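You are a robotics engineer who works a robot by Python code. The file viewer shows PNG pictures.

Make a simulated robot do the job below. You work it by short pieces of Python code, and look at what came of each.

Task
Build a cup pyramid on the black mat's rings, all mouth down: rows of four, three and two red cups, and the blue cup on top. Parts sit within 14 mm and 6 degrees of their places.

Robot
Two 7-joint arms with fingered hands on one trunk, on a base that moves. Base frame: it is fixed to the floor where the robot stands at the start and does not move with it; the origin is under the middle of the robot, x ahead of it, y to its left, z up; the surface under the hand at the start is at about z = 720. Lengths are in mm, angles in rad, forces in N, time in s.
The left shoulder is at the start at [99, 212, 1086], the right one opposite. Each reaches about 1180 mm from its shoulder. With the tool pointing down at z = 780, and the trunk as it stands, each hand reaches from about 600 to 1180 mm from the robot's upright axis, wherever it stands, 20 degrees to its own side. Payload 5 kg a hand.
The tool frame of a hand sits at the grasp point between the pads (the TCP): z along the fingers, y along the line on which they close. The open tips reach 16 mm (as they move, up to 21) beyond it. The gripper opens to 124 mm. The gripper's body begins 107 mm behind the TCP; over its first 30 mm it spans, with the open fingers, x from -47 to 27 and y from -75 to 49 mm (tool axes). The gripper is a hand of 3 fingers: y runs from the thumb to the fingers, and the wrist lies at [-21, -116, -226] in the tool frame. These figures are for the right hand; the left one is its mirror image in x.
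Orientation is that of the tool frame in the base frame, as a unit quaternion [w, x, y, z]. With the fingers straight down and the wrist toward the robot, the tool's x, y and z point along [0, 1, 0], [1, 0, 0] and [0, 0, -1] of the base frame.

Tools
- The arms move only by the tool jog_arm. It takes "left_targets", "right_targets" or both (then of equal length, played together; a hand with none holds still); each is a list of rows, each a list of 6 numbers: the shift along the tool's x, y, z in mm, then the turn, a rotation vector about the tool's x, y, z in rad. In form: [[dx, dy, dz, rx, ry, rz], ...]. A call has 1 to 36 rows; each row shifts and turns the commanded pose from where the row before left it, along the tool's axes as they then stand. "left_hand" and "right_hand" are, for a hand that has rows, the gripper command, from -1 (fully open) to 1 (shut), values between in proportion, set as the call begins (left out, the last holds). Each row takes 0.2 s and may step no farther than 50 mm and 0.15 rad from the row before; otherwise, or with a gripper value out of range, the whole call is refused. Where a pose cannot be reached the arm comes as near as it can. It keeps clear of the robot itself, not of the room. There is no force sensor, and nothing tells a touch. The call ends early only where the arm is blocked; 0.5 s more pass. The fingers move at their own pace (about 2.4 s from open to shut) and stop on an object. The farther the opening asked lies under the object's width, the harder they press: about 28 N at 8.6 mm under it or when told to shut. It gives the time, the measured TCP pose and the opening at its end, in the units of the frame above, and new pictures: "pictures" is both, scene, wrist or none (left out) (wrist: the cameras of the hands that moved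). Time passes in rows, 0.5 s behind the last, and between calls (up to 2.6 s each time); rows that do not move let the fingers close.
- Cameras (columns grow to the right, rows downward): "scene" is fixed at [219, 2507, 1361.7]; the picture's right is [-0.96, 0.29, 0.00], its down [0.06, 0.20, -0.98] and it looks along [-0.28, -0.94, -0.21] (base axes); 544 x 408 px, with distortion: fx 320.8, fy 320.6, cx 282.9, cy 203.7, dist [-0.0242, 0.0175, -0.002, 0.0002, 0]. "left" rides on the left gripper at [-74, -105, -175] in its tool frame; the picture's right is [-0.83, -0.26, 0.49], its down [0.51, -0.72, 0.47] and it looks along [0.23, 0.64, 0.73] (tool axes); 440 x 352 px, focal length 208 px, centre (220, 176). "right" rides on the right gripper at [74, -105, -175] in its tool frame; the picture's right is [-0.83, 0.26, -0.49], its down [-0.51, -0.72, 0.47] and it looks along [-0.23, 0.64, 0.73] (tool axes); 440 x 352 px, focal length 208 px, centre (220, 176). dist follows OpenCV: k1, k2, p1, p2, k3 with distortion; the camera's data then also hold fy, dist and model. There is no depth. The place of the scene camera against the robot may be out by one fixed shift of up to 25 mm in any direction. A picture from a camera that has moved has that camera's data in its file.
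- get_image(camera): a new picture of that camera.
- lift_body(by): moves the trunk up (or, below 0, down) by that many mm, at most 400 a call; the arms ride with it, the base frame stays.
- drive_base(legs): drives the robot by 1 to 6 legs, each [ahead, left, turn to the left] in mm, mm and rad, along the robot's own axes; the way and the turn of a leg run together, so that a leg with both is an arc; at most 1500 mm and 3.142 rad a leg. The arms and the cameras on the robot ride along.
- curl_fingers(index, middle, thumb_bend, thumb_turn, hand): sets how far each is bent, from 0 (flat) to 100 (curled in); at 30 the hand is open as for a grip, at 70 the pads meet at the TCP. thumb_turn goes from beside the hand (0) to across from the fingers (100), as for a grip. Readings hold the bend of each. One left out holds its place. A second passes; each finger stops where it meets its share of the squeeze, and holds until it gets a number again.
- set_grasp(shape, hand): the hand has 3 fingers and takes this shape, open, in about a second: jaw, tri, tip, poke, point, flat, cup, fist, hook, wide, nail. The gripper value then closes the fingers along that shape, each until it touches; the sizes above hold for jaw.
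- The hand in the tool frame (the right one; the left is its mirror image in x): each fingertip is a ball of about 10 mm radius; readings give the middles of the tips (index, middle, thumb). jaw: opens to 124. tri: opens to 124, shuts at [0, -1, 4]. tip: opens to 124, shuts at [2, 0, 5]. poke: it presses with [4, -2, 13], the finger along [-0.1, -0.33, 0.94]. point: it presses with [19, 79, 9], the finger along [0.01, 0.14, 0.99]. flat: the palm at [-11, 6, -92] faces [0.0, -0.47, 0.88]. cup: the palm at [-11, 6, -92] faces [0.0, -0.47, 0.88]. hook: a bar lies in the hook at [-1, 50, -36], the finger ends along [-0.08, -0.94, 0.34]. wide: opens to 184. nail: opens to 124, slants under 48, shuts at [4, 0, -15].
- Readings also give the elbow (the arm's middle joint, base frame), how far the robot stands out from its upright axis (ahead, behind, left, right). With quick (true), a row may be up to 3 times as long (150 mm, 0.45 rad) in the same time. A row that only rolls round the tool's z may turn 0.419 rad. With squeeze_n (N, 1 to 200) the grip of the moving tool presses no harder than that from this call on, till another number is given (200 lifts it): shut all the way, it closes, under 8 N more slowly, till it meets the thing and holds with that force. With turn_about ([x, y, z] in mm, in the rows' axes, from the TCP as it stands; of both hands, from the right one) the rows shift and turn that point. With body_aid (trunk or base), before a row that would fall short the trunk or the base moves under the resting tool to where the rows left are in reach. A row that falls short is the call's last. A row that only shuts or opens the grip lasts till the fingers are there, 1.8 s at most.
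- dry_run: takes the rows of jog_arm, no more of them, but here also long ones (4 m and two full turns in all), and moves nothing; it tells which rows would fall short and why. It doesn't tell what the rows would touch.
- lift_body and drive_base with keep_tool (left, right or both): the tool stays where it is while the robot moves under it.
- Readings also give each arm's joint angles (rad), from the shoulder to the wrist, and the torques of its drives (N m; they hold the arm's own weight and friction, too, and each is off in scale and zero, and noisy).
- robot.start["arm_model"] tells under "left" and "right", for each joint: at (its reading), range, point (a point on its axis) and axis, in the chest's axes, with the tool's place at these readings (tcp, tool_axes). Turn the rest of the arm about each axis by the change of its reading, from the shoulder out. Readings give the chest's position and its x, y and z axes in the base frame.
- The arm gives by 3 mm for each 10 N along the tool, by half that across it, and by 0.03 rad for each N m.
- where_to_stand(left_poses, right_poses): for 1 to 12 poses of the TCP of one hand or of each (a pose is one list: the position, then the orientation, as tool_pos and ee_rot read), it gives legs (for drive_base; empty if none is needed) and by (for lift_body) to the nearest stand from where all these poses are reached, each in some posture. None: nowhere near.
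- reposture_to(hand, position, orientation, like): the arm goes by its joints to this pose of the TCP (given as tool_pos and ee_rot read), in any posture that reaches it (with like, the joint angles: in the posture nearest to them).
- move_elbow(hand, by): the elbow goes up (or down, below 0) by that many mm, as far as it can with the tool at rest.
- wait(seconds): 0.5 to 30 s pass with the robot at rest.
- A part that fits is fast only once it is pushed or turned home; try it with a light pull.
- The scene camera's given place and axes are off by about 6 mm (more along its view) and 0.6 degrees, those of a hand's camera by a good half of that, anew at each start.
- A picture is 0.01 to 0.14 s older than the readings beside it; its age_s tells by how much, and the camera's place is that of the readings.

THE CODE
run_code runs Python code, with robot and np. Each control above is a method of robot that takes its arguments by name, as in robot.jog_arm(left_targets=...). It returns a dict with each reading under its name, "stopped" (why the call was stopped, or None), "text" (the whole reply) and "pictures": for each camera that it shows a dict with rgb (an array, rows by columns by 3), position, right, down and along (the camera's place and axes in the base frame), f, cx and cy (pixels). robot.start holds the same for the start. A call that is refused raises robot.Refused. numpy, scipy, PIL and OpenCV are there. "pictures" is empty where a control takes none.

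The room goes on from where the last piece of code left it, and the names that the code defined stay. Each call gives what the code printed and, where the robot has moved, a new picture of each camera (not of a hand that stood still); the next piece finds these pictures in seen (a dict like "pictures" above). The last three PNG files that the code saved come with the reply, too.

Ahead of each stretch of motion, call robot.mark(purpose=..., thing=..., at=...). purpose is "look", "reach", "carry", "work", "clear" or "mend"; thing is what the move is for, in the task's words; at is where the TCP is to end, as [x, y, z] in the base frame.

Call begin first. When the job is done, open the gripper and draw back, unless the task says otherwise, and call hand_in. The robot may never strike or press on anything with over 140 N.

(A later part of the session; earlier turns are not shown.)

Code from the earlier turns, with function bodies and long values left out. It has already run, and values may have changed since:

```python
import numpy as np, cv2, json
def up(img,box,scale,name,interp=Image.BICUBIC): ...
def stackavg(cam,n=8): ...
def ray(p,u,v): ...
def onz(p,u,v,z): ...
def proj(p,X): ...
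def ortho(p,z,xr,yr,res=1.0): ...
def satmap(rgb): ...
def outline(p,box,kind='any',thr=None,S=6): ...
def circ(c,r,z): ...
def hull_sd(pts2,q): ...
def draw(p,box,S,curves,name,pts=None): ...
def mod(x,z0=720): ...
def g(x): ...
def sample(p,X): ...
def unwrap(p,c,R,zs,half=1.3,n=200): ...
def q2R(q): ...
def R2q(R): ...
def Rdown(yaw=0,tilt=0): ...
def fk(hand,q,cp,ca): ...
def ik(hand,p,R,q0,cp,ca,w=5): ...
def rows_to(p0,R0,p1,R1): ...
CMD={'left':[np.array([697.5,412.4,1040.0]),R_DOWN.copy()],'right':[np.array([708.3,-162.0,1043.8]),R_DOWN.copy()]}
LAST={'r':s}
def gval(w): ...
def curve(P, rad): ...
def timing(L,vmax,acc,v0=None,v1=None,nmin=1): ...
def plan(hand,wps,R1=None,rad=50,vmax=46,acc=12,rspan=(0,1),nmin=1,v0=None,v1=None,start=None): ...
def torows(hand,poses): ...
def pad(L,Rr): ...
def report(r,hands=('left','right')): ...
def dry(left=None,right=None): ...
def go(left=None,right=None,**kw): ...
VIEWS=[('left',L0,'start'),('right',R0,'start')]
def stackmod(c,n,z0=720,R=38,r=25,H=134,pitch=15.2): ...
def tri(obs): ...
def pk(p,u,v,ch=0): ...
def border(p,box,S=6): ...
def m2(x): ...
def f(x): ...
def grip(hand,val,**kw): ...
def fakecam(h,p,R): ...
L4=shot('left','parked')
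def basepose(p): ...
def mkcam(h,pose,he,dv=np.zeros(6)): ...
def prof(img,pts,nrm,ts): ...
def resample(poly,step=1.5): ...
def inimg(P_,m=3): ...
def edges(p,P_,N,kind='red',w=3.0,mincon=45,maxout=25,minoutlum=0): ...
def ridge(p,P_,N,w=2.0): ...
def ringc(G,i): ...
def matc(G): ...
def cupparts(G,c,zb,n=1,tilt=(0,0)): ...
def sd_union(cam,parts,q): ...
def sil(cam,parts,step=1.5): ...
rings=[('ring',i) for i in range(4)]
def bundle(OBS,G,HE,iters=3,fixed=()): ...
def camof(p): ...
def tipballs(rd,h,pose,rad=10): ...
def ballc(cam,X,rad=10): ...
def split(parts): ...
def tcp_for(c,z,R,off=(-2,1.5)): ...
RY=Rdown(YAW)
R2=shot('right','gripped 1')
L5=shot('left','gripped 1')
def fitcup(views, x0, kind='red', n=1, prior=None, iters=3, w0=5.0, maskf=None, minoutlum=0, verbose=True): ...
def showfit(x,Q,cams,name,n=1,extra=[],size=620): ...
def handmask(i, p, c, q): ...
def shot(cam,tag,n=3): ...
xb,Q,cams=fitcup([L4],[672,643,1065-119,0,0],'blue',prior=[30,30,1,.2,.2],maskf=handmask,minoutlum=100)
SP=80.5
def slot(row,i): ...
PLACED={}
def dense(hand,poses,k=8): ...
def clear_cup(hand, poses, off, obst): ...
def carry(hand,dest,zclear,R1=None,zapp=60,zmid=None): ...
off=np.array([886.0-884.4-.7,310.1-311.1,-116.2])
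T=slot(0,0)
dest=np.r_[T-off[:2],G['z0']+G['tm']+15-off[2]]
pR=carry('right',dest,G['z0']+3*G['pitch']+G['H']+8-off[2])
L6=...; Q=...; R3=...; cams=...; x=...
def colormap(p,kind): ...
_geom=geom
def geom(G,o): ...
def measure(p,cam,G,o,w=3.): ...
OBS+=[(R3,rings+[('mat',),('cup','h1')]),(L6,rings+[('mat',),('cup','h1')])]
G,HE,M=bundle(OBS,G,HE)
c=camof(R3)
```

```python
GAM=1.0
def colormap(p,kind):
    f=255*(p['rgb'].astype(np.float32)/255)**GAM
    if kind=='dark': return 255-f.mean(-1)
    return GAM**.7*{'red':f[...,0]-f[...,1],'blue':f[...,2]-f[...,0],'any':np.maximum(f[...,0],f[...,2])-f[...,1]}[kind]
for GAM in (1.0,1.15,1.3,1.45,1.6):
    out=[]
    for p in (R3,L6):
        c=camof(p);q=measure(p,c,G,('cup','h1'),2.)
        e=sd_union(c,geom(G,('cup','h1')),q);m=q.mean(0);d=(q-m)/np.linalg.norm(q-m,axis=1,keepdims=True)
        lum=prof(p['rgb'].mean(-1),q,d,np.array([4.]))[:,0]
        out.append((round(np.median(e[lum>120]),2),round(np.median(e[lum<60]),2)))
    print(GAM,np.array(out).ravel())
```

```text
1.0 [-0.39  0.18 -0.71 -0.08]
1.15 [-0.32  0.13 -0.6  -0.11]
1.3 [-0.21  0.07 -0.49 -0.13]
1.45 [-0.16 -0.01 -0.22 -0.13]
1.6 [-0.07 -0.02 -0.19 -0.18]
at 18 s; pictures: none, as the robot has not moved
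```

```python
GAM=1.6
import io,contextlib
def quiet(f,*a,tail=None,**k):
    b=io.StringIO()
    with contextlib.redirect_stdout(b): r=f(*a,**k)
    if tail: print('\n'.join([l for l in b.getvalue().split('\n') if l.startswith('{')]))
    return r
G,HE,M=quiet(bundle,OBS,G,HE,tail=1)
T=slot(0,0);gap=G['h1z']-G['z0']-G['tm'];print(T,gap, 'by stack',855.75-(901-4*G['pitch']+G['tm']))
dest=CMD['right'][0]+np.r_[T-[G['h1x'],G['h1y']],0];dest[2]=842.0;print(dest)
r=go(right=plan('right',[dest],vmax=8,acc=4,v0=4,v1=2))
R4=shot('right','down 1');L7=shot('left','down 1')
x,Q,cams=fitcup([R4,L7],np.r_[T,723.5,0,0],maskf=handmask,w0=3)
x3,_,_=fitcup([R3,L6],np.r_[T,737.5,0,0],maskf=handmask,w0=3)
showfit(x,Q,cams,'a.png',extra=[geom(G,o)[0] for o in rings])
```

```text
{'z0': '720.42±1.66', 'tm': '3.38±0.59', 'mx': '631.82±0.87', 'my': '256.19±0.90', 'myaw': '-0.04±0.00', 'rp': '79.03±0.11', 'rr': '38.83±0.06', 'ml': '419.42±0.56', 'mw': '139.59±0.23', 'R': '38.10±0.13', 'Rw': '37.38±0.18', 'r': '25.60±0.16', 'H': '135.19±0.85', 'pitch': '15.54±0.19', 'ax': '887.26±0.92', 'ay': '309.01±0.85', 'bx': '886.48±0.88', 'by': '309.38±0.98', 'cx': '935.68±1.34', 'cy': '-205.54±1.32', 'h1x': '638.81±0.85', 'h1y': '375.72±0.88', 'h1z': '736.61±1.73', 'h1tx': '-0.52±0.25', 'h1ty': '0.35±0.16'} -0.03868725951668547
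{'left': array([-0.74, -0.69, -0.26, -0.11,  0.23, -0.07, -0.17]), 'right': array([-1.02, -2.77,  0.41,  0.13,  0.37,  0.03, -0.19])} [1.   0.93 1.52 0.09 0.08 0.09 0.24 1.01 1.05 1.5  0.11 0.08 0.09 0.24]
[636.49 376.85] 12.801918751280176 by stack 13.539928047097533
[634.08 379.34 842.  ]
t 18.8 stopped: None
  right pos [635.9, 380.4, 842.5] d [1.82 1.06 0.5 ] drot [ 0.19 -0.13 -0.1 ] w 46.0 elbow [570.7, -124.8, 1077.0]
     q [2.187, -0.112, -1.599, 1.621, 0.913, -1.438, 1.44] tq [36.98, -0.56, 20.37, 0.12, -0.82, 0.42, -0.16] tips [[8.5, 31.1, 4.9], [-15.7, 30.9, 5.0], [1.2, -35.6, 4.4]]
  chest [83.9, 0.7, 1098.8] [0.8079, 0.0, -0.5893]
cup rim [636.27 377.23 724.69] ± [0.21 0.17 0.44] tilt deg [-0.05 -0.08] ± [0.23 0.13] [(138, 0.18), (149, 0.2)]
cup rim [638.78 375.74 736.61] ± [0.16 0.15 0.37] tilt deg [-0.28  0.31] ± [0.19 0.11] [(138, 0.09), (155, 0.16)]
at 19 s; pictures: scene, right, a.png
```

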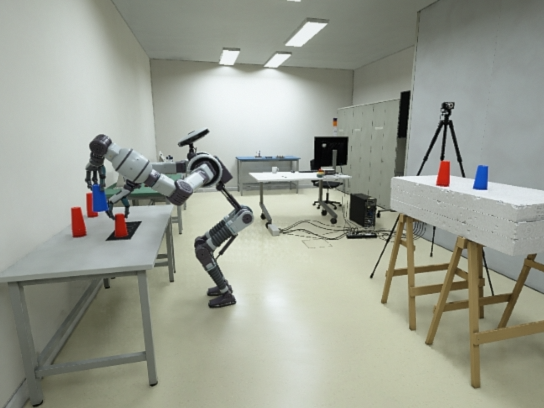

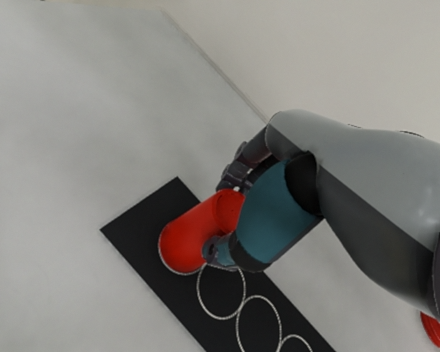

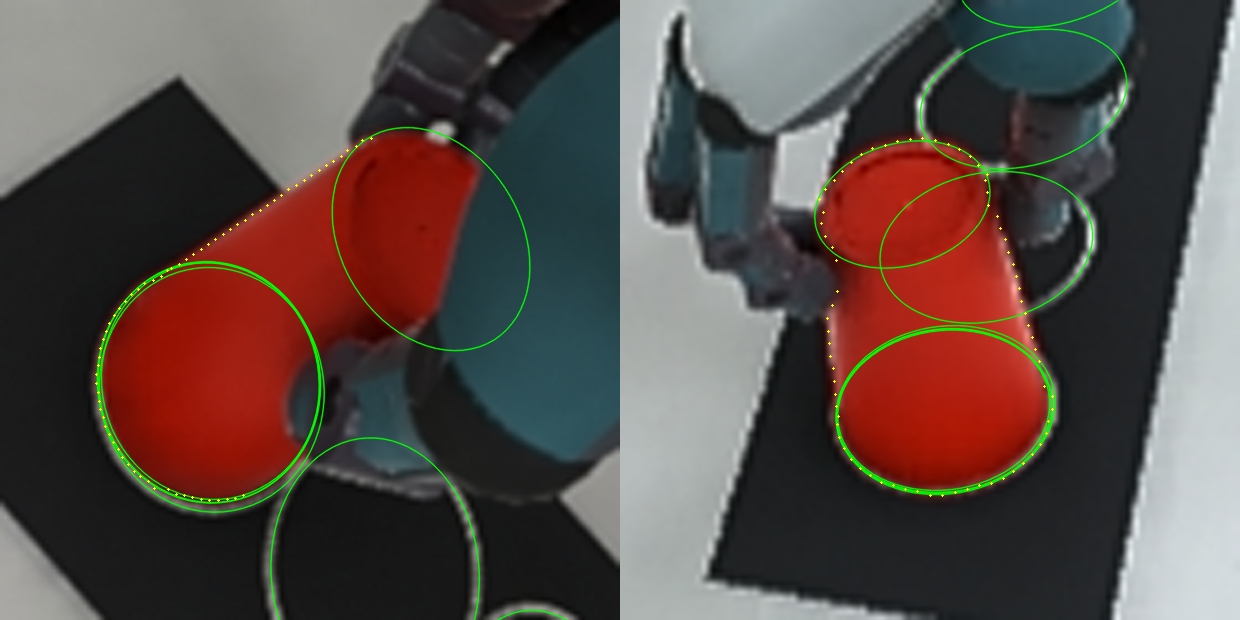

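```python
xs,Q,cams=fitcup([L7],[G['bx'],G['by'],G['z0'],0,0],n=4,prior=[30,30,.01,.0001,.0001],minoutlum=110,w0=3)
xs0,_,_=fitcup([L4],[G['bx'],G['by'],G['z0'],0,0],n=5,prior=[30,30,.01,.0001,.0001],minoutlum=110,w0=3)
showfit(xs,Q,cams,'b.png',n=4)
STK=np.array([G['bx'],G['by']])+xs[:2]-xs0[:2];print(STK)
def hop(hand,tg,ztop_here,ztop_there,R1=None,hold=3):
    p0=CMD[hand][0];tg=np.array(tg,float)
    z1=ztop_here+21+10;z2=ztop_there+21+8
    wps=[np.r_[p0[:2],z1+25],np.r_[tg[:2],z2+30],tg]
    return [tuple(CMD[hand])]*hold+plan(hand,wps,R1,rad=[(25,50),(60,30)],acc=11,v1=3,rspan=(.2,.8))
def zgrasp(n): return 901-(5-n)*G['pitch']
def ztop(n): return G['z0']+(n-1)*G['pitch']+G['H']
if np.linalg.norm(STK-[G['bx'],G['by']])<4:
    tg=tcp_for(STK,zgrasp(4),RY,(-2,0.5))
    pR=hop('right',tg,859,ztop(4))
    print(np.array([p for p,_ in pR]))
    dry(right=pR)
```

```text
cup rim [886.17 308.74 720.42] ± [0.48 0.47 0.01] tilt deg [ 0. -0.] ± [0.01 0.01] [(139, 0.18)]
cup rim [886.39 309.43 720.42] ± [0.45 0.46 0.01] tilt deg [ 0. -0.] ± [0.01 0.01] [(154, 0.18)]
[886.27 308.7 ]
[[634.08 379.34 842.  ]
 [634.08 379.34 842.  ]
 [634.08 379.34 842.  ]
 [634.08 379.34 852.73]
 [634.08 379.34 874.11]
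 [639.35 377.89 904.8 ]
 [675.62 367.93 922.54]
 [718.56 356.14 930.56]
 [761.52 344.35 938.48]
 [804.48 332.55 946.39]
 [847.58 320.72 953.24]
 [882.73 311.06 941.8 ]
 [885.12 310.41 912.64]
 [885.12 310.41 893.73]
 [885.12 310.41 885.46]]
every row is in reach
right fingertips at the last pose, as now bent (base frame): [[911.0, 329.0, 880.0], [920.0, 306.0, 880.0], [851.0, 298.0, 881.0]]
at 19 s; pictures: scene, b.png
```

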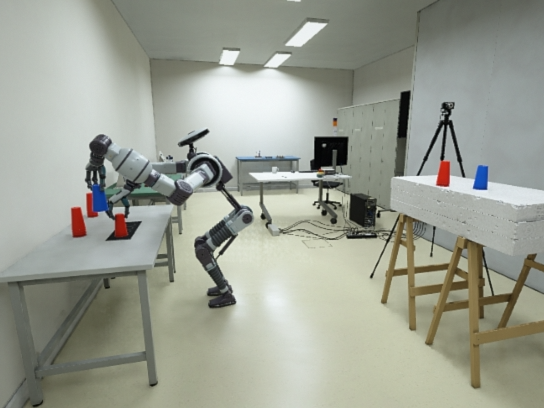

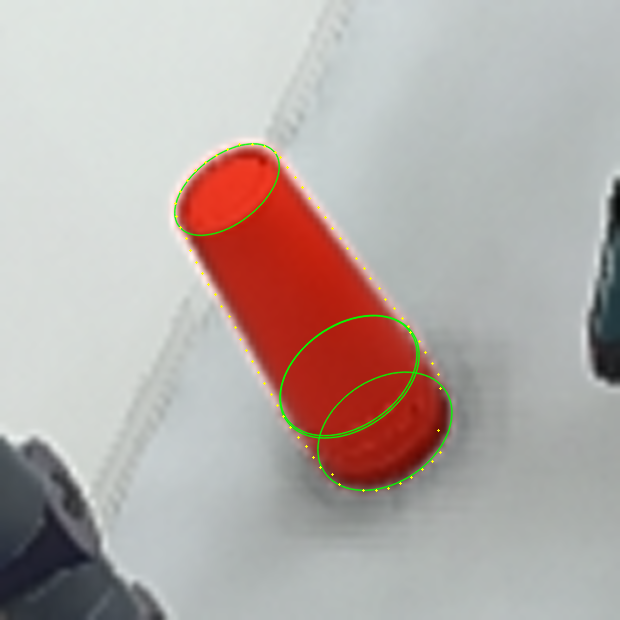

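```python
def release(hand,thing,w=74,**kw):
    robot.mark(purpose='clear',thing=thing,at=[float(v) for v in CMD[hand][0]+[0,0,55]])
    return grip(hand,gval(w))
robot.mark(purpose='reach',thing='let go of red cup 1, then red cup 2 on the left stack',at=[float(v) for v in tg])
pR=hop('right',tg,859,ztop(4),hold=3)
r=go(right=pR,right_hand=gval(74))
R5=shot('right','at cup 2');L8=shot('left','at cup 2')
x1,Q,cams=fitcup([L8],np.r_[slot(0,0),724,0,0],w0=3,prior=[30,30,30,.001,.001]);showfit(x1,Q,cams,'a.png',extra=[geom(G,o)[0] for o in rings])
fitcup([L7],np.r_[slot(0,0),724,0,0],w0=3,prior=[30,30,30,.001,.001])
x,Q,cams=fitcup([R5,L8],np.r_[STK,G['z0'],0,0],n=4,prior=[30,30,1,.2,.2],maskf=handmask,minoutlum=100);showfit(x,Q,cams,'b.png',4)
if np.linalg.norm(x[:2]-STK)<3 and r['stopped'] is None: r=grip('right',1,squeeze_n=8)
```

```text
t 23.3 stopped: None
  right pos [885.8, 311.0, 886.0] d [0.68 0.59 0.54] drot [ 0.09 -0.07 -0.1 ] w 74.5 elbow [572.0, -138.4, 1082.3]
     q [2.187, -0.079, -1.491, 1.079, 1.035, -1.197, 0.885] tq [46.55, -1.31, 17.71, 2.81, -0.9, 1.14, -0.12] tips [[8.3, 46.4, 4.9], [-16.3, 47.7, 4.8], [-0.3, -48.0, 3.4]]
  chest [84.1, 0.7, 1099.0] [0.8079, 0.0, -0.5894]
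cup rim [635.09 378.27 726.81] ± [0.29 0.83 1.25] tilt deg [0.01 0.  ] ± [0.06 0.06] [(153, 0.09)]
cup rim [636.53 376.28 723.78] ± [0.3  0.95 1.5 ] tilt deg [-0.   -0.01] ± [0.06 0.06] [(149, 0.16)]
cup rim [885.79 308.8  721.51] ± [0.21 0.21 0.49] tilt deg [-0.39  0.16] ± [0.22 0.11] [(136, 0.15), (133, 0.22)]
t 25.4 stopped: None
  right pos [885.5, 311.1, 886.3] d [0.38 0.69 0.84] drot [ 0.09 -0.07 -0.1 ] w 44.9 elbow [572.0, -138.4, 1082.3]
     q [2.187, -0.079, -1.491, 1.079, 1.035, -1.197, 0.885] tq [45.11, -1.47, 17.47, 0.81, -0.93, 1.1, -0.18] tips [[8.6, 30.6, 5.4], [-15.9, 30.5, 5.7], [-0.3, -37.7, 3.6]]
  chest [83.9, 0.7, 1099.0] [0.808, 0.0, -0.5892]
at 25 s; pictures: scene, right, a.png, b.png
```

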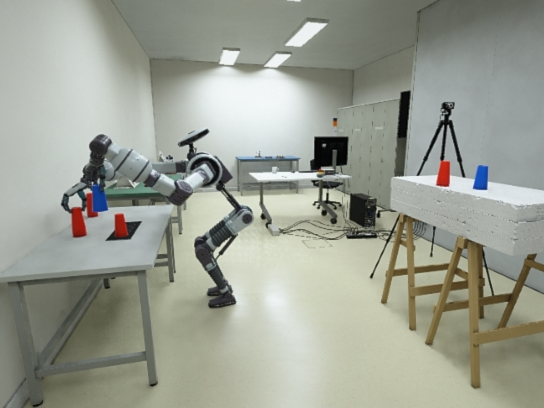

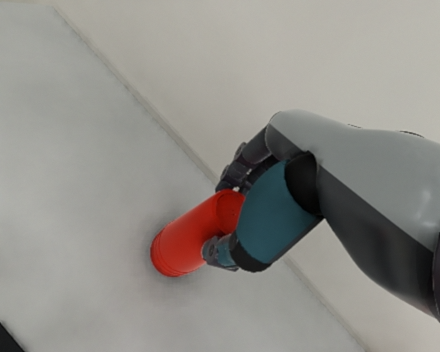

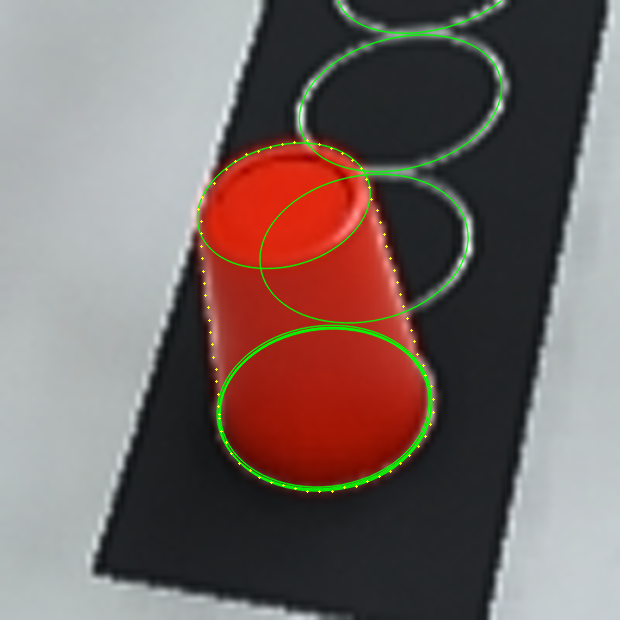

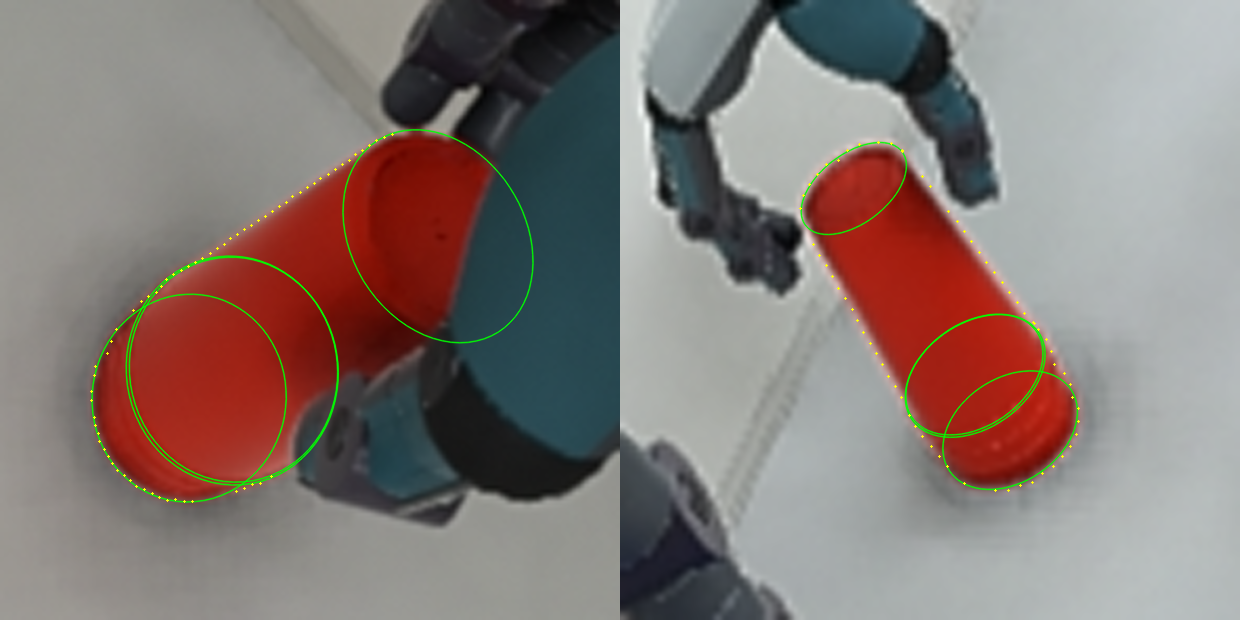

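```python
ZM=G['z0']+G['tm']
PLACED[(0,0)]=np.r_[636.3,377.0,ZM]
def obstacles(extra=[]): return [(v[0],v[1],v[2],1) for v in PLACED.values()]+extra
def nb_mask(others):
    def m(i,p,c,q):
        k=handmask(i,p,c,q)
        for o in others:
            k&=sd_union(c,cupparts(G,o[:2],o[2],o[3]),q)>2.0
        return k
    return m
def hover(key,zb,stack,nleft,name,off,R1=None,hov=20,hand='right',zmid=None):
    T=slot(*key);dest=np.r_[T-off[:2],zb+hov-off[2]]
    zc=(ztop(nleft)+10 if nleft else G['z0']+25)-off[2]
    pR=carry(hand,dest,zc,R1,zmid=zmid)
    cl=clear_cup(hand,pR,off,obstacles([(stack[0],stack[1],G['z0'],nleft)] if nleft else []))
    print(len(pR),dest,'gaps',np.array(cl))
    assert min(cl)>4
    assert 'every row' in quiet(dry,**{hand:pR})
    robot.mark(purpose='carry',thing=name,at=[float(v) for v in dest-[0,0,hov]])
    return go(**{hand:pR})
def meas_held(off,tag,name='a.png',kind='red',hand='right'):
    a=shot(hand,tag);b=shot('left' if hand=='right' else 'right',tag)
    x,Q,cams=fitcup([a,b],np.r_[CMD[hand][0]+off,0,0],kind,maskf=nb_mask(obstacles()),w0=4,prior=[10,10,1.5,.05,.05])
    print('  off',x[:3]-CMD[hand][0])
    showfit(x,Q,cams,name,extra=[geom(G,o)[0] for o in rings]+[circ(v,G['r'],v[2]+G['H']) for v in PLACED.values()])
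    return x
def lower(key,x,zb,hand='right',dz=None,T=None):
    T=slot(*key) if T is None else T
    p0=CMD[hand][0];dest=p0+np.r_[T-x[:2],(zb-x[2]) if dz is None else dz]
    mid=np.r_[dest[:2],dest[2]+(p0[2]-dest[2])*.55]
    return go(**{hand:plan(hand,[mid,dest],rad=4,vmax=9,acc=4,v0=5,v1=2)})
OFF=np.array([1.8,-2.0,-118.2])
r=hover((0,1),ZM,STK,3,'red cup 2 to the second ring',OFF)
x=meas_held(OFF,'hover 2')
if np.abs(np.degrees(x[3:])).max()<2 and np.linalg.norm(x[:2]-slot(0,1))<5 and r['stopped'] is None:
    o2=x[:3]-CMD['right'][0]
    r=lower((0,1),x,ZM,dz=842-CMD['right'][0][2])
    x=meas_held(o2,'down 2','b.png');print(slot(0,1))
```

```text
15 [631.58 298.41 862.01] gaps [ 6.9 12.7]
t 28.8 stopped: None
  right pos [631.7, 298.1, 862.1] d [ 0.12 -0.31  0.09] drot [ 0.09 -0.07 -0.1 ] w 40.3 elbow [577.5, -201.5, 1101.5]
     q [2.241, 0.054, -1.597, 1.819, 0.958, -1.449, 1.466] tq [38.58, -0.16, 21.4, -1.35, -1.5, 0.4, -0.05] tips [[8.9, 28.6, 4.8], [-16.1, 28.8, 4.8], [-0.5, -34.2, 4.2]]
  chest [83.1, -0.4, 1095.8] [0.8061, 0.0, -0.5917]
cup rim [630.36 296.58 743.39] ± [0.16 0.16 0.29] tilt deg [ 0.68 -0.58] ± [0.17 0.11] [(133, 0.14), (108, 0.12)]
  off [  -1.22   -1.83 -118.62]
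t 29.8 stopped: None
  right pos [635.2, 298.1, 843.3] d [ 0.6  -0.13  1.3 ] drot [ 0.25 -0.04 -0.1 ] w 40.3 elbow [578.7, -202.4, 1091.4]
     q [2.215, 0.056, -1.623, 1.81, 0.927, -1.426, 1.473] tq [35.83, -0.29, 17.69, 1.71, -0.81, -0.26, -0.35] tips [[8.9, 28.6, 4.8], [-16.1, 28.8, 4.8], [-0.5, -34.2, 4.2]]
  chest [82.4, -0.6, 1099.2] [0.8083, 0.0002, -0.5888]
cup rim [633.78 296.24 724.93] ± [0.18 0.18 0.34] tilt deg [ 0.76 -0.46] ± [0.17 0.13] [(120, 0.12), (93, 0.16)]
  off [  -0.82   -1.99 -117.07]
[633.38 296.41]
at 30 s; pictures: scene, right, a.png, b.png
```

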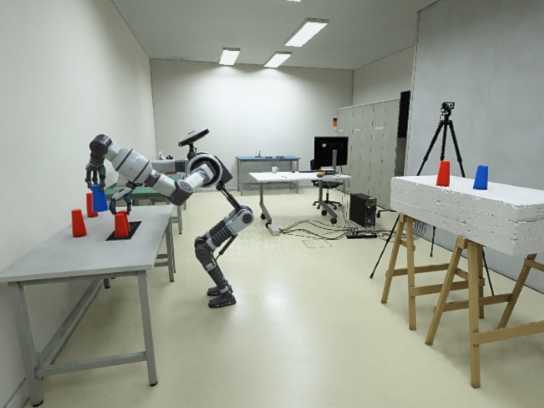

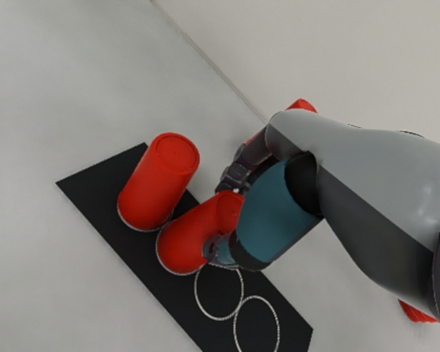

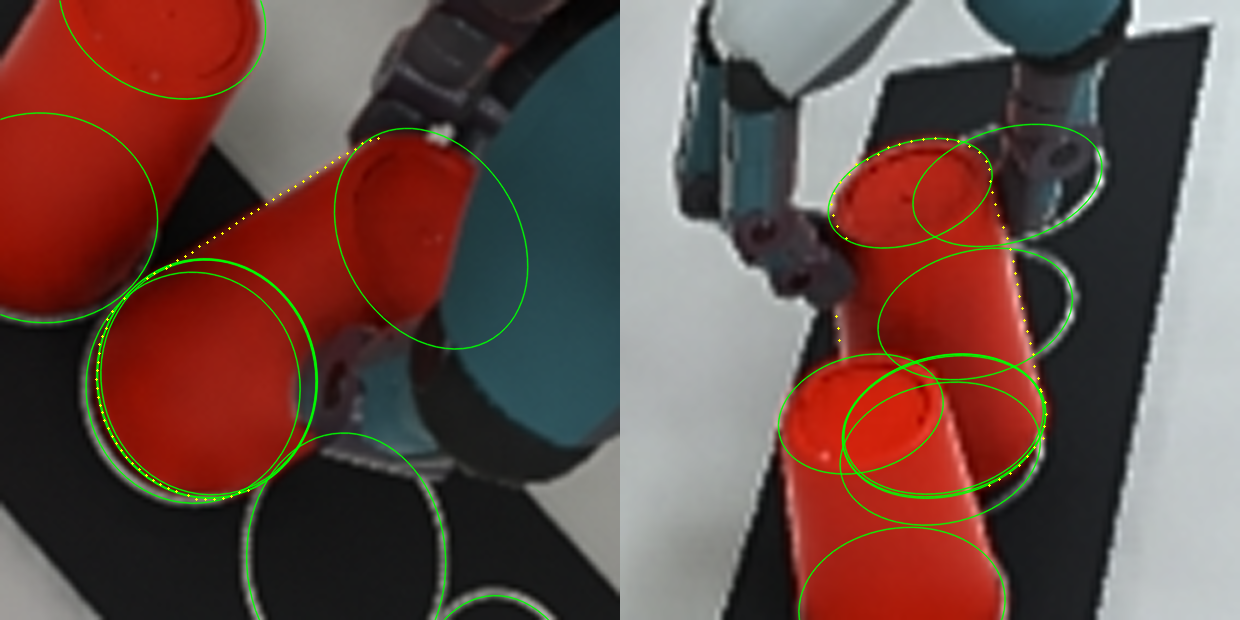

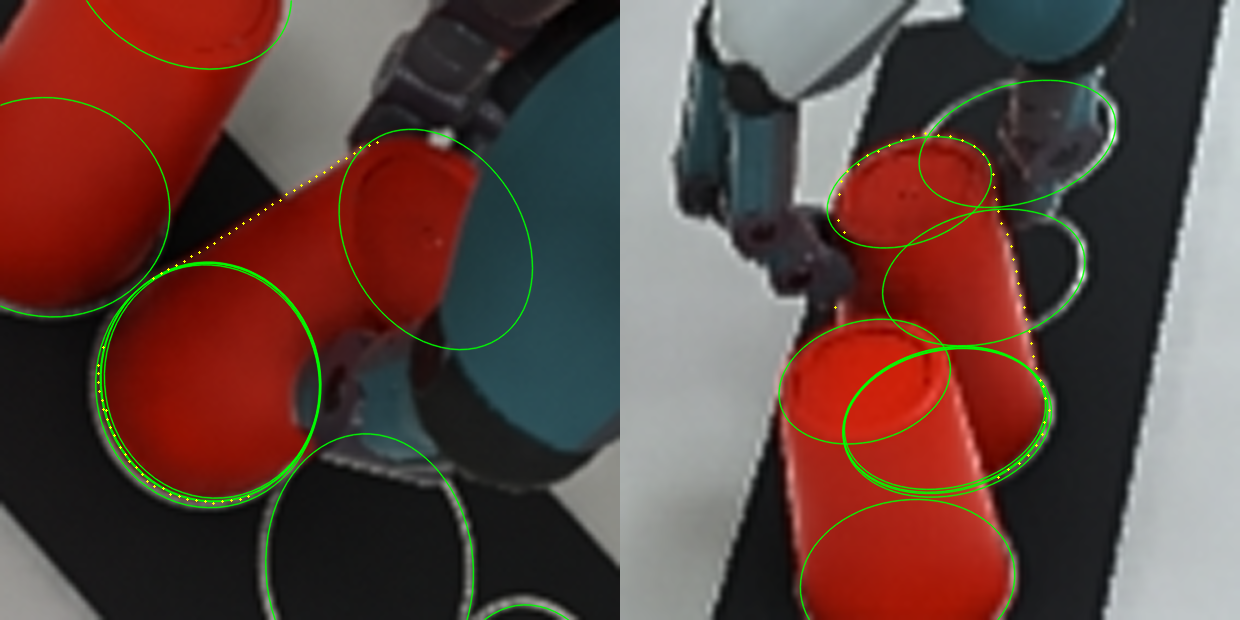

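```python
PLACED[(0,1)]=np.r_[x[:2],ZM]
def lastview(h): return [p for hh,p,t in VIEWS if hh==h][-1]
def stackpos(n,guess,views=None,name=None):
    views=views or [lastview('left')]
    x,Q,cams=fitcup(views,np.r_[guess,G['z0']+.3,0,0],n=n,prior=[30,30,.01,.0001,.0001],minoutlum=100,w0=4,maskf=(handmask if len(views)>1 else None))
    if name: showfit(x,Q,cams,name,n=n)
    return x[:2]
def fetch(n,stk,ztop_here,name,R1=None,sq=6):
    R1=CMD['right'][1] if R1 is None else R1
    tg=tcp_for(stk,zgrasp(n),R1,(-2,1.0))
    pR=hop('right',tg,ztop_here,ztop(n),R1)
    assert 'every row' in quiet(dry,right=pR)
    robot.mark(purpose='reach',thing=name,at=[float(v) for v in tg])
    r=go(right=pR,right_hand=gval(74))
    a=shot('right',name);b=shot('left',name)
    s2=stackpos(n,stk,[a,b],'c.png')
    assert np.linalg.norm(s2-stk)<3.5 and r['stopped'] is None
    r=grip('right',1,squeeze_n=sq)
    return s2
s1=stackpos(3,STK);assert np.linalg.norm(s1-STK)<5
STK=fetch(3,s1,859,'red cup 3 on the left stack')
OFF=np.array([0.5,-2.0,-118.4])
r=hover((0,2),ZM,STK,2,'red cup 3 to the third ring',OFF)
x=meas_held(OFF,'hover 3')
if np.abs(np.degrees(x[3:])).max()<2 and np.linalg.norm(x[:2]-slot(0,2))<5 and r['stopped'] is None:
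    o2=x[:3]-CMD['right'][0]
    r=lower((0,2),x,ZM,dz=842.3-CMD['right'][0][2])
    x=meas_held(o2,'down 3','b.png');print(slot(0,2))
```

```text
cup rim [885.28 308.01 720.72] ± [0.49 0.51 0.01] tilt deg [ 0. -0.] ± [0.01 0.01] [(134, 0.21)]
t 34.5 stopped: None
  right pos [884.5, 310.3, 870.3] d [0.84 0.76 0.39] drot [ 0.09 -0.07 -0.1 ] w 75.0 elbow [572.6, -143.2, 1084.7]
     q [2.201, -0.073, -1.543, 1.087, 1.061, -1.162, 0.913] tq [45.58, -0.64, 17.69, -0.31, -0.88, 0.96, -0.2] tips [[8.6, 45.3, 5.6], [-16.3, 47.0, 4.6], [-0.7, -47.6, 3.7]]
  chest [82.3, -0.1, 1098.2] [0.8072, 0.0, -0.5902]
cup rim [885.04 308.45 720.72] ± [0.13 0.1  0.01] tilt deg [0. 0.] ± [0.01 0.01] [(138, 0.13), (123, 0.21)]
t 36.2 stopped: None
  right pos [884.4, 310.4, 870.1] d [0.74 0.86 0.19] drot [ 0.09 -0.07 -0.1 ] w 46.3 elbow [574.2, -140.9, 1087.2]
     q [2.201, -0.073, -1.545, 1.087, 1.061, -1.162, 0.911] tq [45.92, 0.03, 18.08, 1.39, -0.88, 0.96, -0.07] tips [[8.7, 31.6, 4.9], [-15.7, 31.7, 5.2], [-0.3, -36.6, 3.7]]
  chest [82.2, -0.1, 1098.2] [0.8073, 0.0, -0.5902]
15 [629.77 217.97 862.21] gaps [83.8  6.6 -2.3]
Traceback (most recent call last):
  File "code24", line 24, in <module>
    r=hover((0,2),ZM,STK,2,'red cup 3 to the third ring',OFF)
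  File "code23", line 18, in hover
    assert min(cl)>4
           ^^^^^^^^^
AssertionError
at 36 s; pictures: scene, right, c.png
```

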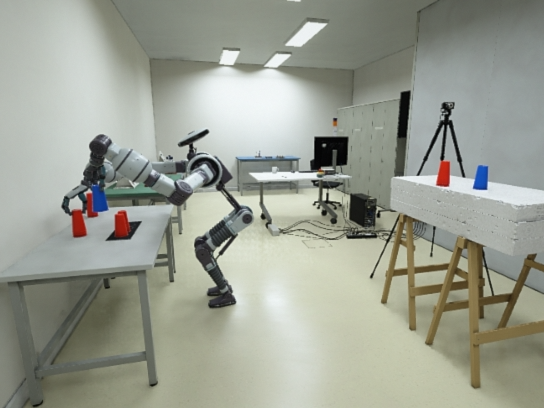

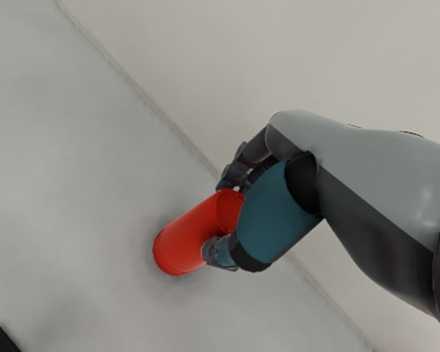

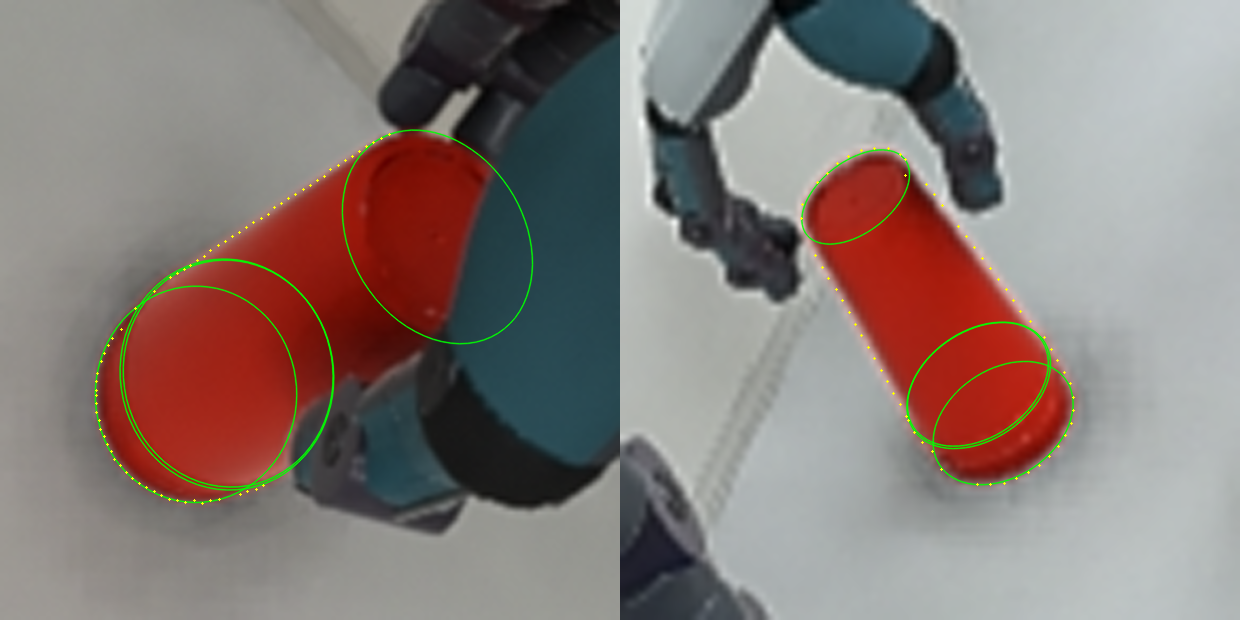

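```python
def clear_cup(hand,poses,off,obst):
    D=dense(hand,poses)+off;out=[]
    for (cx,cy,zb,n) in obst:
        zt=zb+(n-1)*G['pitch'];top=zt+G['H'];best=1e9
        for x,y,z in D:
            d=np.hypot(x-cx,y-cy)
            if z>top: g=np.hypot(z-top,max(0,abs(d-G['R'])-G['r']))
            else:
                rr=G['R'] if z<zt+3 else G['Rw']+(G['r']-G['Rw'])*(z-zt)/G['H']
                if d<15:
                    if np.hypot(x-D[0,0],y-D[0,1])<.3: continue
                    g=35-rr-d
                else: g=d-G['R']-rr
            best=min(best,g)
        out.append(round(best,1))
    return out
r=hover((0,2),ZM,STK,2,'red cup 3 to the third ring',OFF)
x=meas_held(OFF,'hover 3')
if np.abs(np.degrees(x[3:])).max()<2 and np.linalg.norm(x[:2]-slot(0,2))<5 and r['stopped'] is None:
    o2=x[:3]-CMD['right'][0]
    r=lower((0,2),x,ZM,dz=842.3-CMD['right'][0][2])
    x=meas_held(o2,'down 3','b.png');print(slot(0,2))
```

```text
15 [629.77 217.97 862.21] gaps [83.8  6.6  7.4]
t 39.6 stopped: None
  right pos [628.1, 219.6, 860.8] d [-1.67  1.63 -1.41] drot [-0.12  0.23 -0.1 ] w 45.8 elbow [574.7, -277.6, 1116.1]
     q [2.272, 0.218, -1.628, 1.976, 0.977, -1.421, 1.478] tq [38.32, 1.54, 20.59, -1.08, -1.49, 0.21, -0.18] tips [[8.6, 30.6, 5.4], [-15.8, 31.1, 4.6], [-0.3, -36.6, 3.7]]
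  chest [82.2, -0.5, 1096.2] [0.8065, 0.0, -0.5912]
cup rim [629.53 213.47 744.55] ± [0.18 0.16 0.29] tilt deg [-0.22  1.69] ± [0.16 0.12] [(137, 0.15), (100, 0.19)]
  off [  -0.24   -4.5  -117.66]
t 40.8 stopped: None
  right pos [630.0, 220.8, 843.1] d [-0.51  0.33  0.8 ] drot [-0.06  0.32 -0.1 ] w 45.8 elbow [570.9, -280.9, 1101.1]
     q [2.244, 0.213, -1.644, 1.969, 0.942, -1.41, 1.484] tq [35.91, 0.58, 19.15, 0.31, -1.19, 0.43, -0.01] tips [[8.6, 30.6, 5.4], [-15.2, 30.2, 4.6], [-0.3, -36.6, 3.7]]
  chest [81.7, -0.7, 1096.3] [0.8068, 0.0, -0.5908]
cup rim [630.25 215.91 725.65] ± [0.16 0.18 0.29] tilt deg [0.09 1.27] ± [0.16 0.12] [(114, 0.13), (91, 0.21)]
  off [  -0.25   -4.55 -116.65]
[630.27 215.97]
at 41 s; pictures: scene, right, a.png, b.png
```

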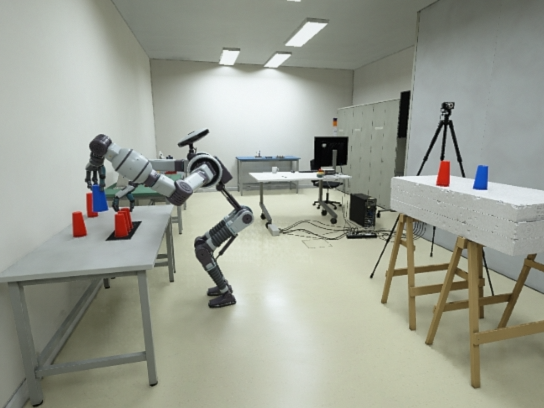

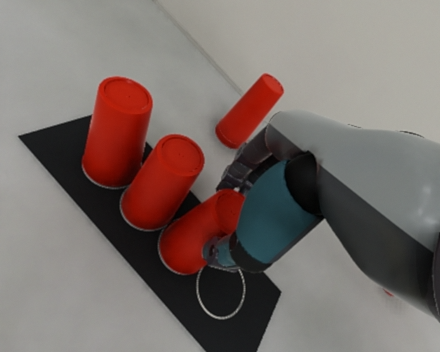

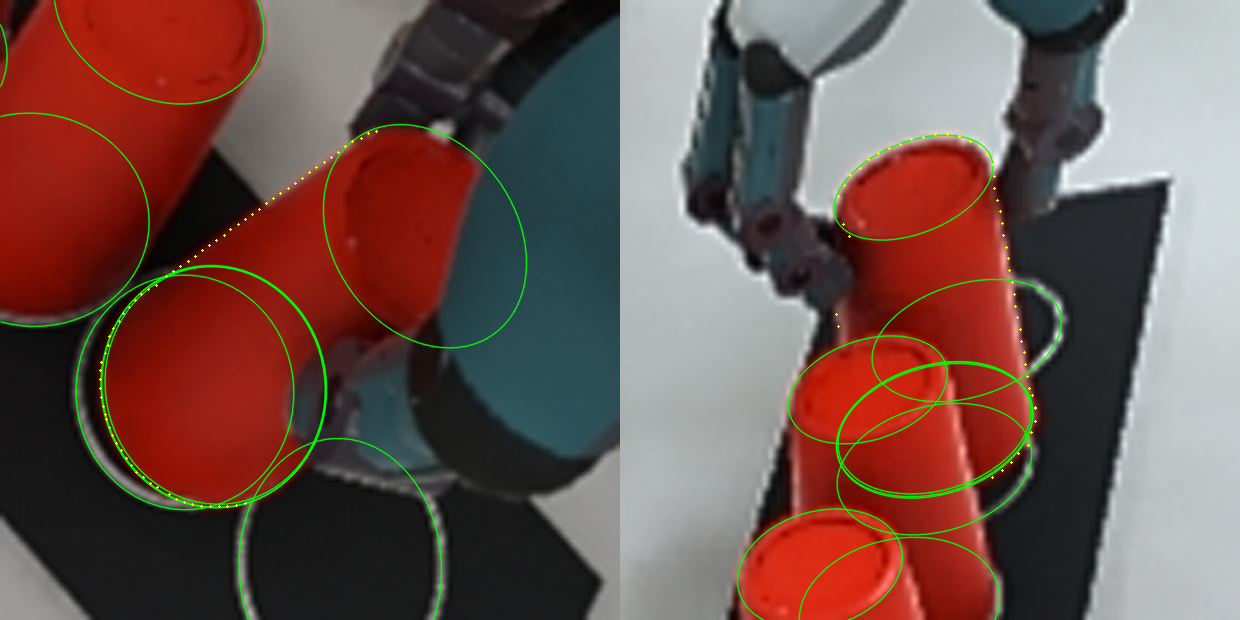

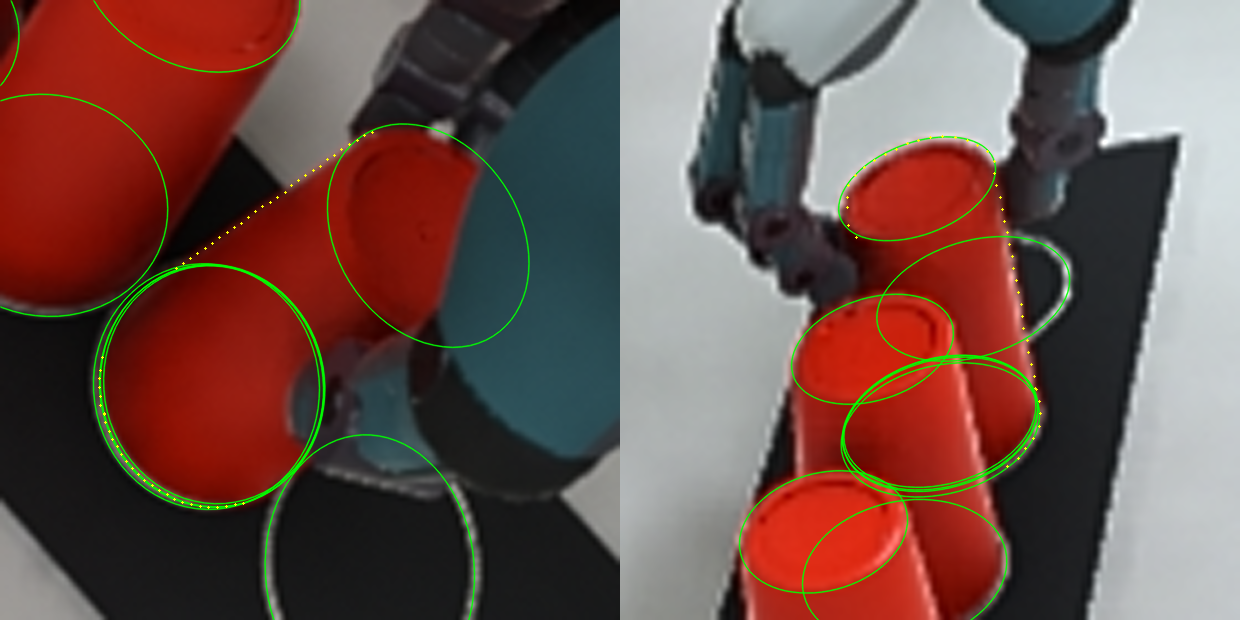

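```python
PLACED[(0,2)]=np.r_[x[:2],ZM]
s1=stackpos(2,STK);assert np.linalg.norm(s1-STK)<5
STK=fetch(2,s1,859,'red cup 4 on the left stack')
OFF=np.array([0.2,-2.5,-118.2])
r=hover((0,3),ZM,STK,1,'red cup 4 to the rightmost ring',OFF)
x=meas_held(OFF,'hover 4')
if np.abs(np.degrees(x[3:])).max()<2.2 and np.linalg.norm(x[:2]-slot(0,3))<5 and r['stopped'] is None:
    o2=x[:3]-CMD['right'][0]
    r=lower((0,3),x,ZM,dz=842.3-CMD['right'][0][2])
    x=meas_held(o2,'down 4','b.png');print(slot(0,3))
```

```text
cup rim [883.6  306.92 720.72] ± [0.46 0.49 0.01] tilt deg [ 0. -0.] ± [0.01 0.01] [(121, 0.2)]
t 45.3 stopped: None
  right pos [882.1, 307.5, 853.4] d [ 0.13 -0.96 -0.97] drot [-0.09  0.07  0.06] w 75.1 elbow [574.4, -145.4, 1087.6]
     q [2.217, -0.068, -1.6, 1.1, 1.089, -1.129, 0.939] tq [48.33, 0.63, 18.52, 0.29, -1.09, 0.96, -0.1] tips [[7.9, 47.0, 5.1], [-15.2, 46.0, 5.4], [-1.0, -48.2, 5.4]]
  chest [83.8, 0.7, 1095.5] [0.8059, 0.0, -0.592]
cup rim [883.93 307.4  720.72] ± [0.14 0.09 0.01] tilt deg [-0. -0.] ± [0.01 0.01] [(137, 0.13), (111, 0.26)]
t 47.1 stopped: None
  right pos [881.9, 307.4, 853.6] d [-0.07 -1.06 -0.77] drot [-0.09  0.07  0.06] w 47.3 elbow [574.4, -145.4, 1087.6]
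     q [2.217, -0.068, -1.6, 1.1, 1.089, -1.129, 0.939] tq [46.18, -0.24, 18.61, 0.4, -0.8, 0.87, -0.11] tips [[8.0, 32.7, 4.7], [-14.4, 30.6, 4.6], [0.1, -37.3, 4.1]]
  chest [83.6, 0.6, 1095.5] [0.806, 0.0, -0.5919]
15 [626.95 138.03 862.01] gaps [132.1  64.9  -1.8   5.4]
Traceback (most recent call last):
  File "code26", line 6, in <module>
    r=hover((0,3),ZM,STK,1,'red cup 4 to the rightmost ring',OFF)
  File "code23", line 18, in hover
    assert min(cl)>4
           ^^^^^^^^^
AssertionError
at 47 s; pictures: scene, right, c.png
```

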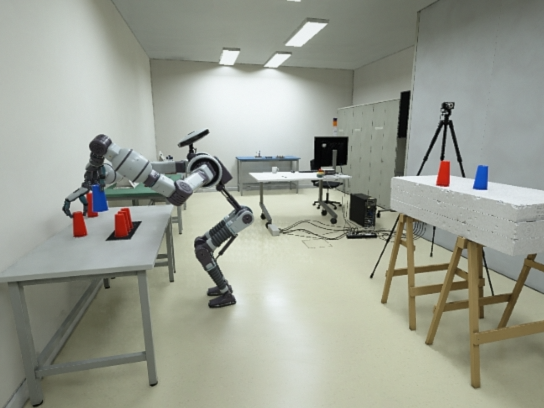

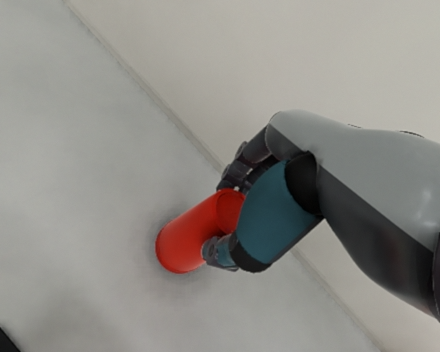

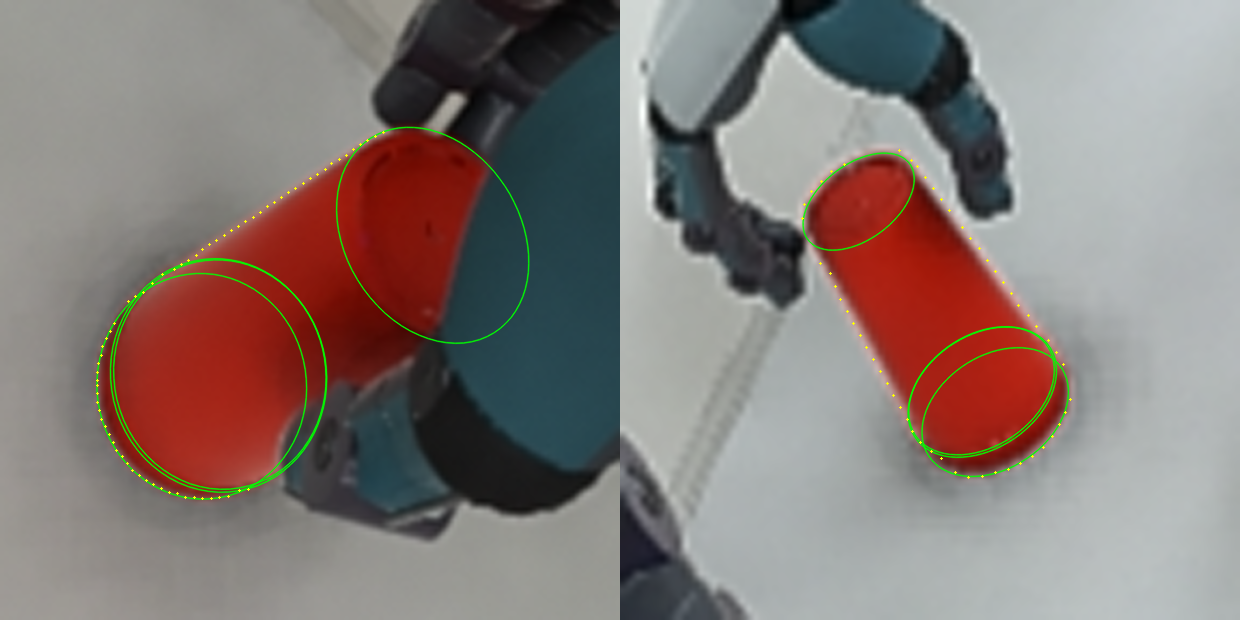

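```python
OFF=np.array([0.8,-2.0,-118.2])
def carry(hand,dest,zclear,R1=None,zapp=60,zmid=None):
    p0=CMD[hand][0];dest=np.array(dest,float);u=dest[:2]-p0[:2];u/=np.linalg.norm(u)
    zt=zclear+34
    wps=[np.r_[p0[:2],zt],np.r_[dest[:2],dest[2]+zmid],dest]
    return plan(hand,wps,R1,rad=[(32,50),(55,70)],v0=3,acc=11,rspan=(.3,.85))
r=hover((0,3),ZM,STK,1,'red cup 4 to the rightmost ring',OFF,zmid=135)
x=meas_held(OFF,'hover 4')
if np.abs(np.degrees(x[3:])).max()<2.2 and np.linalg.norm(x[:2]-slot(0,3))<5 and r['stopped'] is None:
    o2=x[:3]-CMD['right'][0]
    r=lower((0,3),x,ZM,dz=842.3-CMD['right'][0][2])
    x=meas_held(o2,'down 4','b.png');print(slot(0,3))
```

```text
17 [626.35 137.53 862.01] gaps [135.2  71.2   6.7  11.2]
t 51.1 stopped: None
  right pos [626.8, 137.2, 864.0] d [ 0.45 -0.33  1.99] drot [-0.09  0.07  0.06] w 45.7 elbow [554.4, -363.6, 1108.7]
     q [2.257, 0.396, -1.625, 2.114, 0.96, -1.405, 1.438] tq [36.61, -0.16, 20.51, 0.53, -1.37, 0.52, -0.29] tips [[8.8, 32.0, 5.0], [-14.9, 29.3, 4.4], [1.5, -37.3, 4.5]]
  chest [82.2, -0.9, 1099.2] [0.8085, 0.0, -0.5885]
cup rim [626.5  135.78 746.74] ± [0.15 0.15 0.29] tilt deg [0.16 0.22] ± [0.17 0.12] [(139, 0.1), (102, 0.13)]
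  off [   0.14   -1.74 -115.27]
t 52.5 stopped: None
  right pos [626.5, 137.5, 843.6] d [-0.51  0.23  1.3 ] drot [-0.09  0.07  0.06] w 45.7 elbow [553.1, -364.7, 1095.8]
     q [2.225, 0.398, -1.642, 2.114, 0.918, -1.396, 1.445] tq [36.79, 0.01, 19.9, 1.11, -1.55, 0.66, -0.13] tips [[8.8, 32.0, 5.0], [-14.9, 29.3, 4.4], [1.5, -37.3, 4.5]]
  chest [82.0, -0.9, 1099.2] [0.8085, 0.0, -0.5884]
cup rim [626.76 135.46 726.57] ± [0.15 0.17 0.29] tilt deg [0.09 0.3 ] ± [0.16 0.12] [(128, 0.12), (87, 0.14)]
  off [  -0.24   -1.81 -115.73]
[627.15 135.53]
at 53 s; pictures: scene, right, a.png, b.png
```

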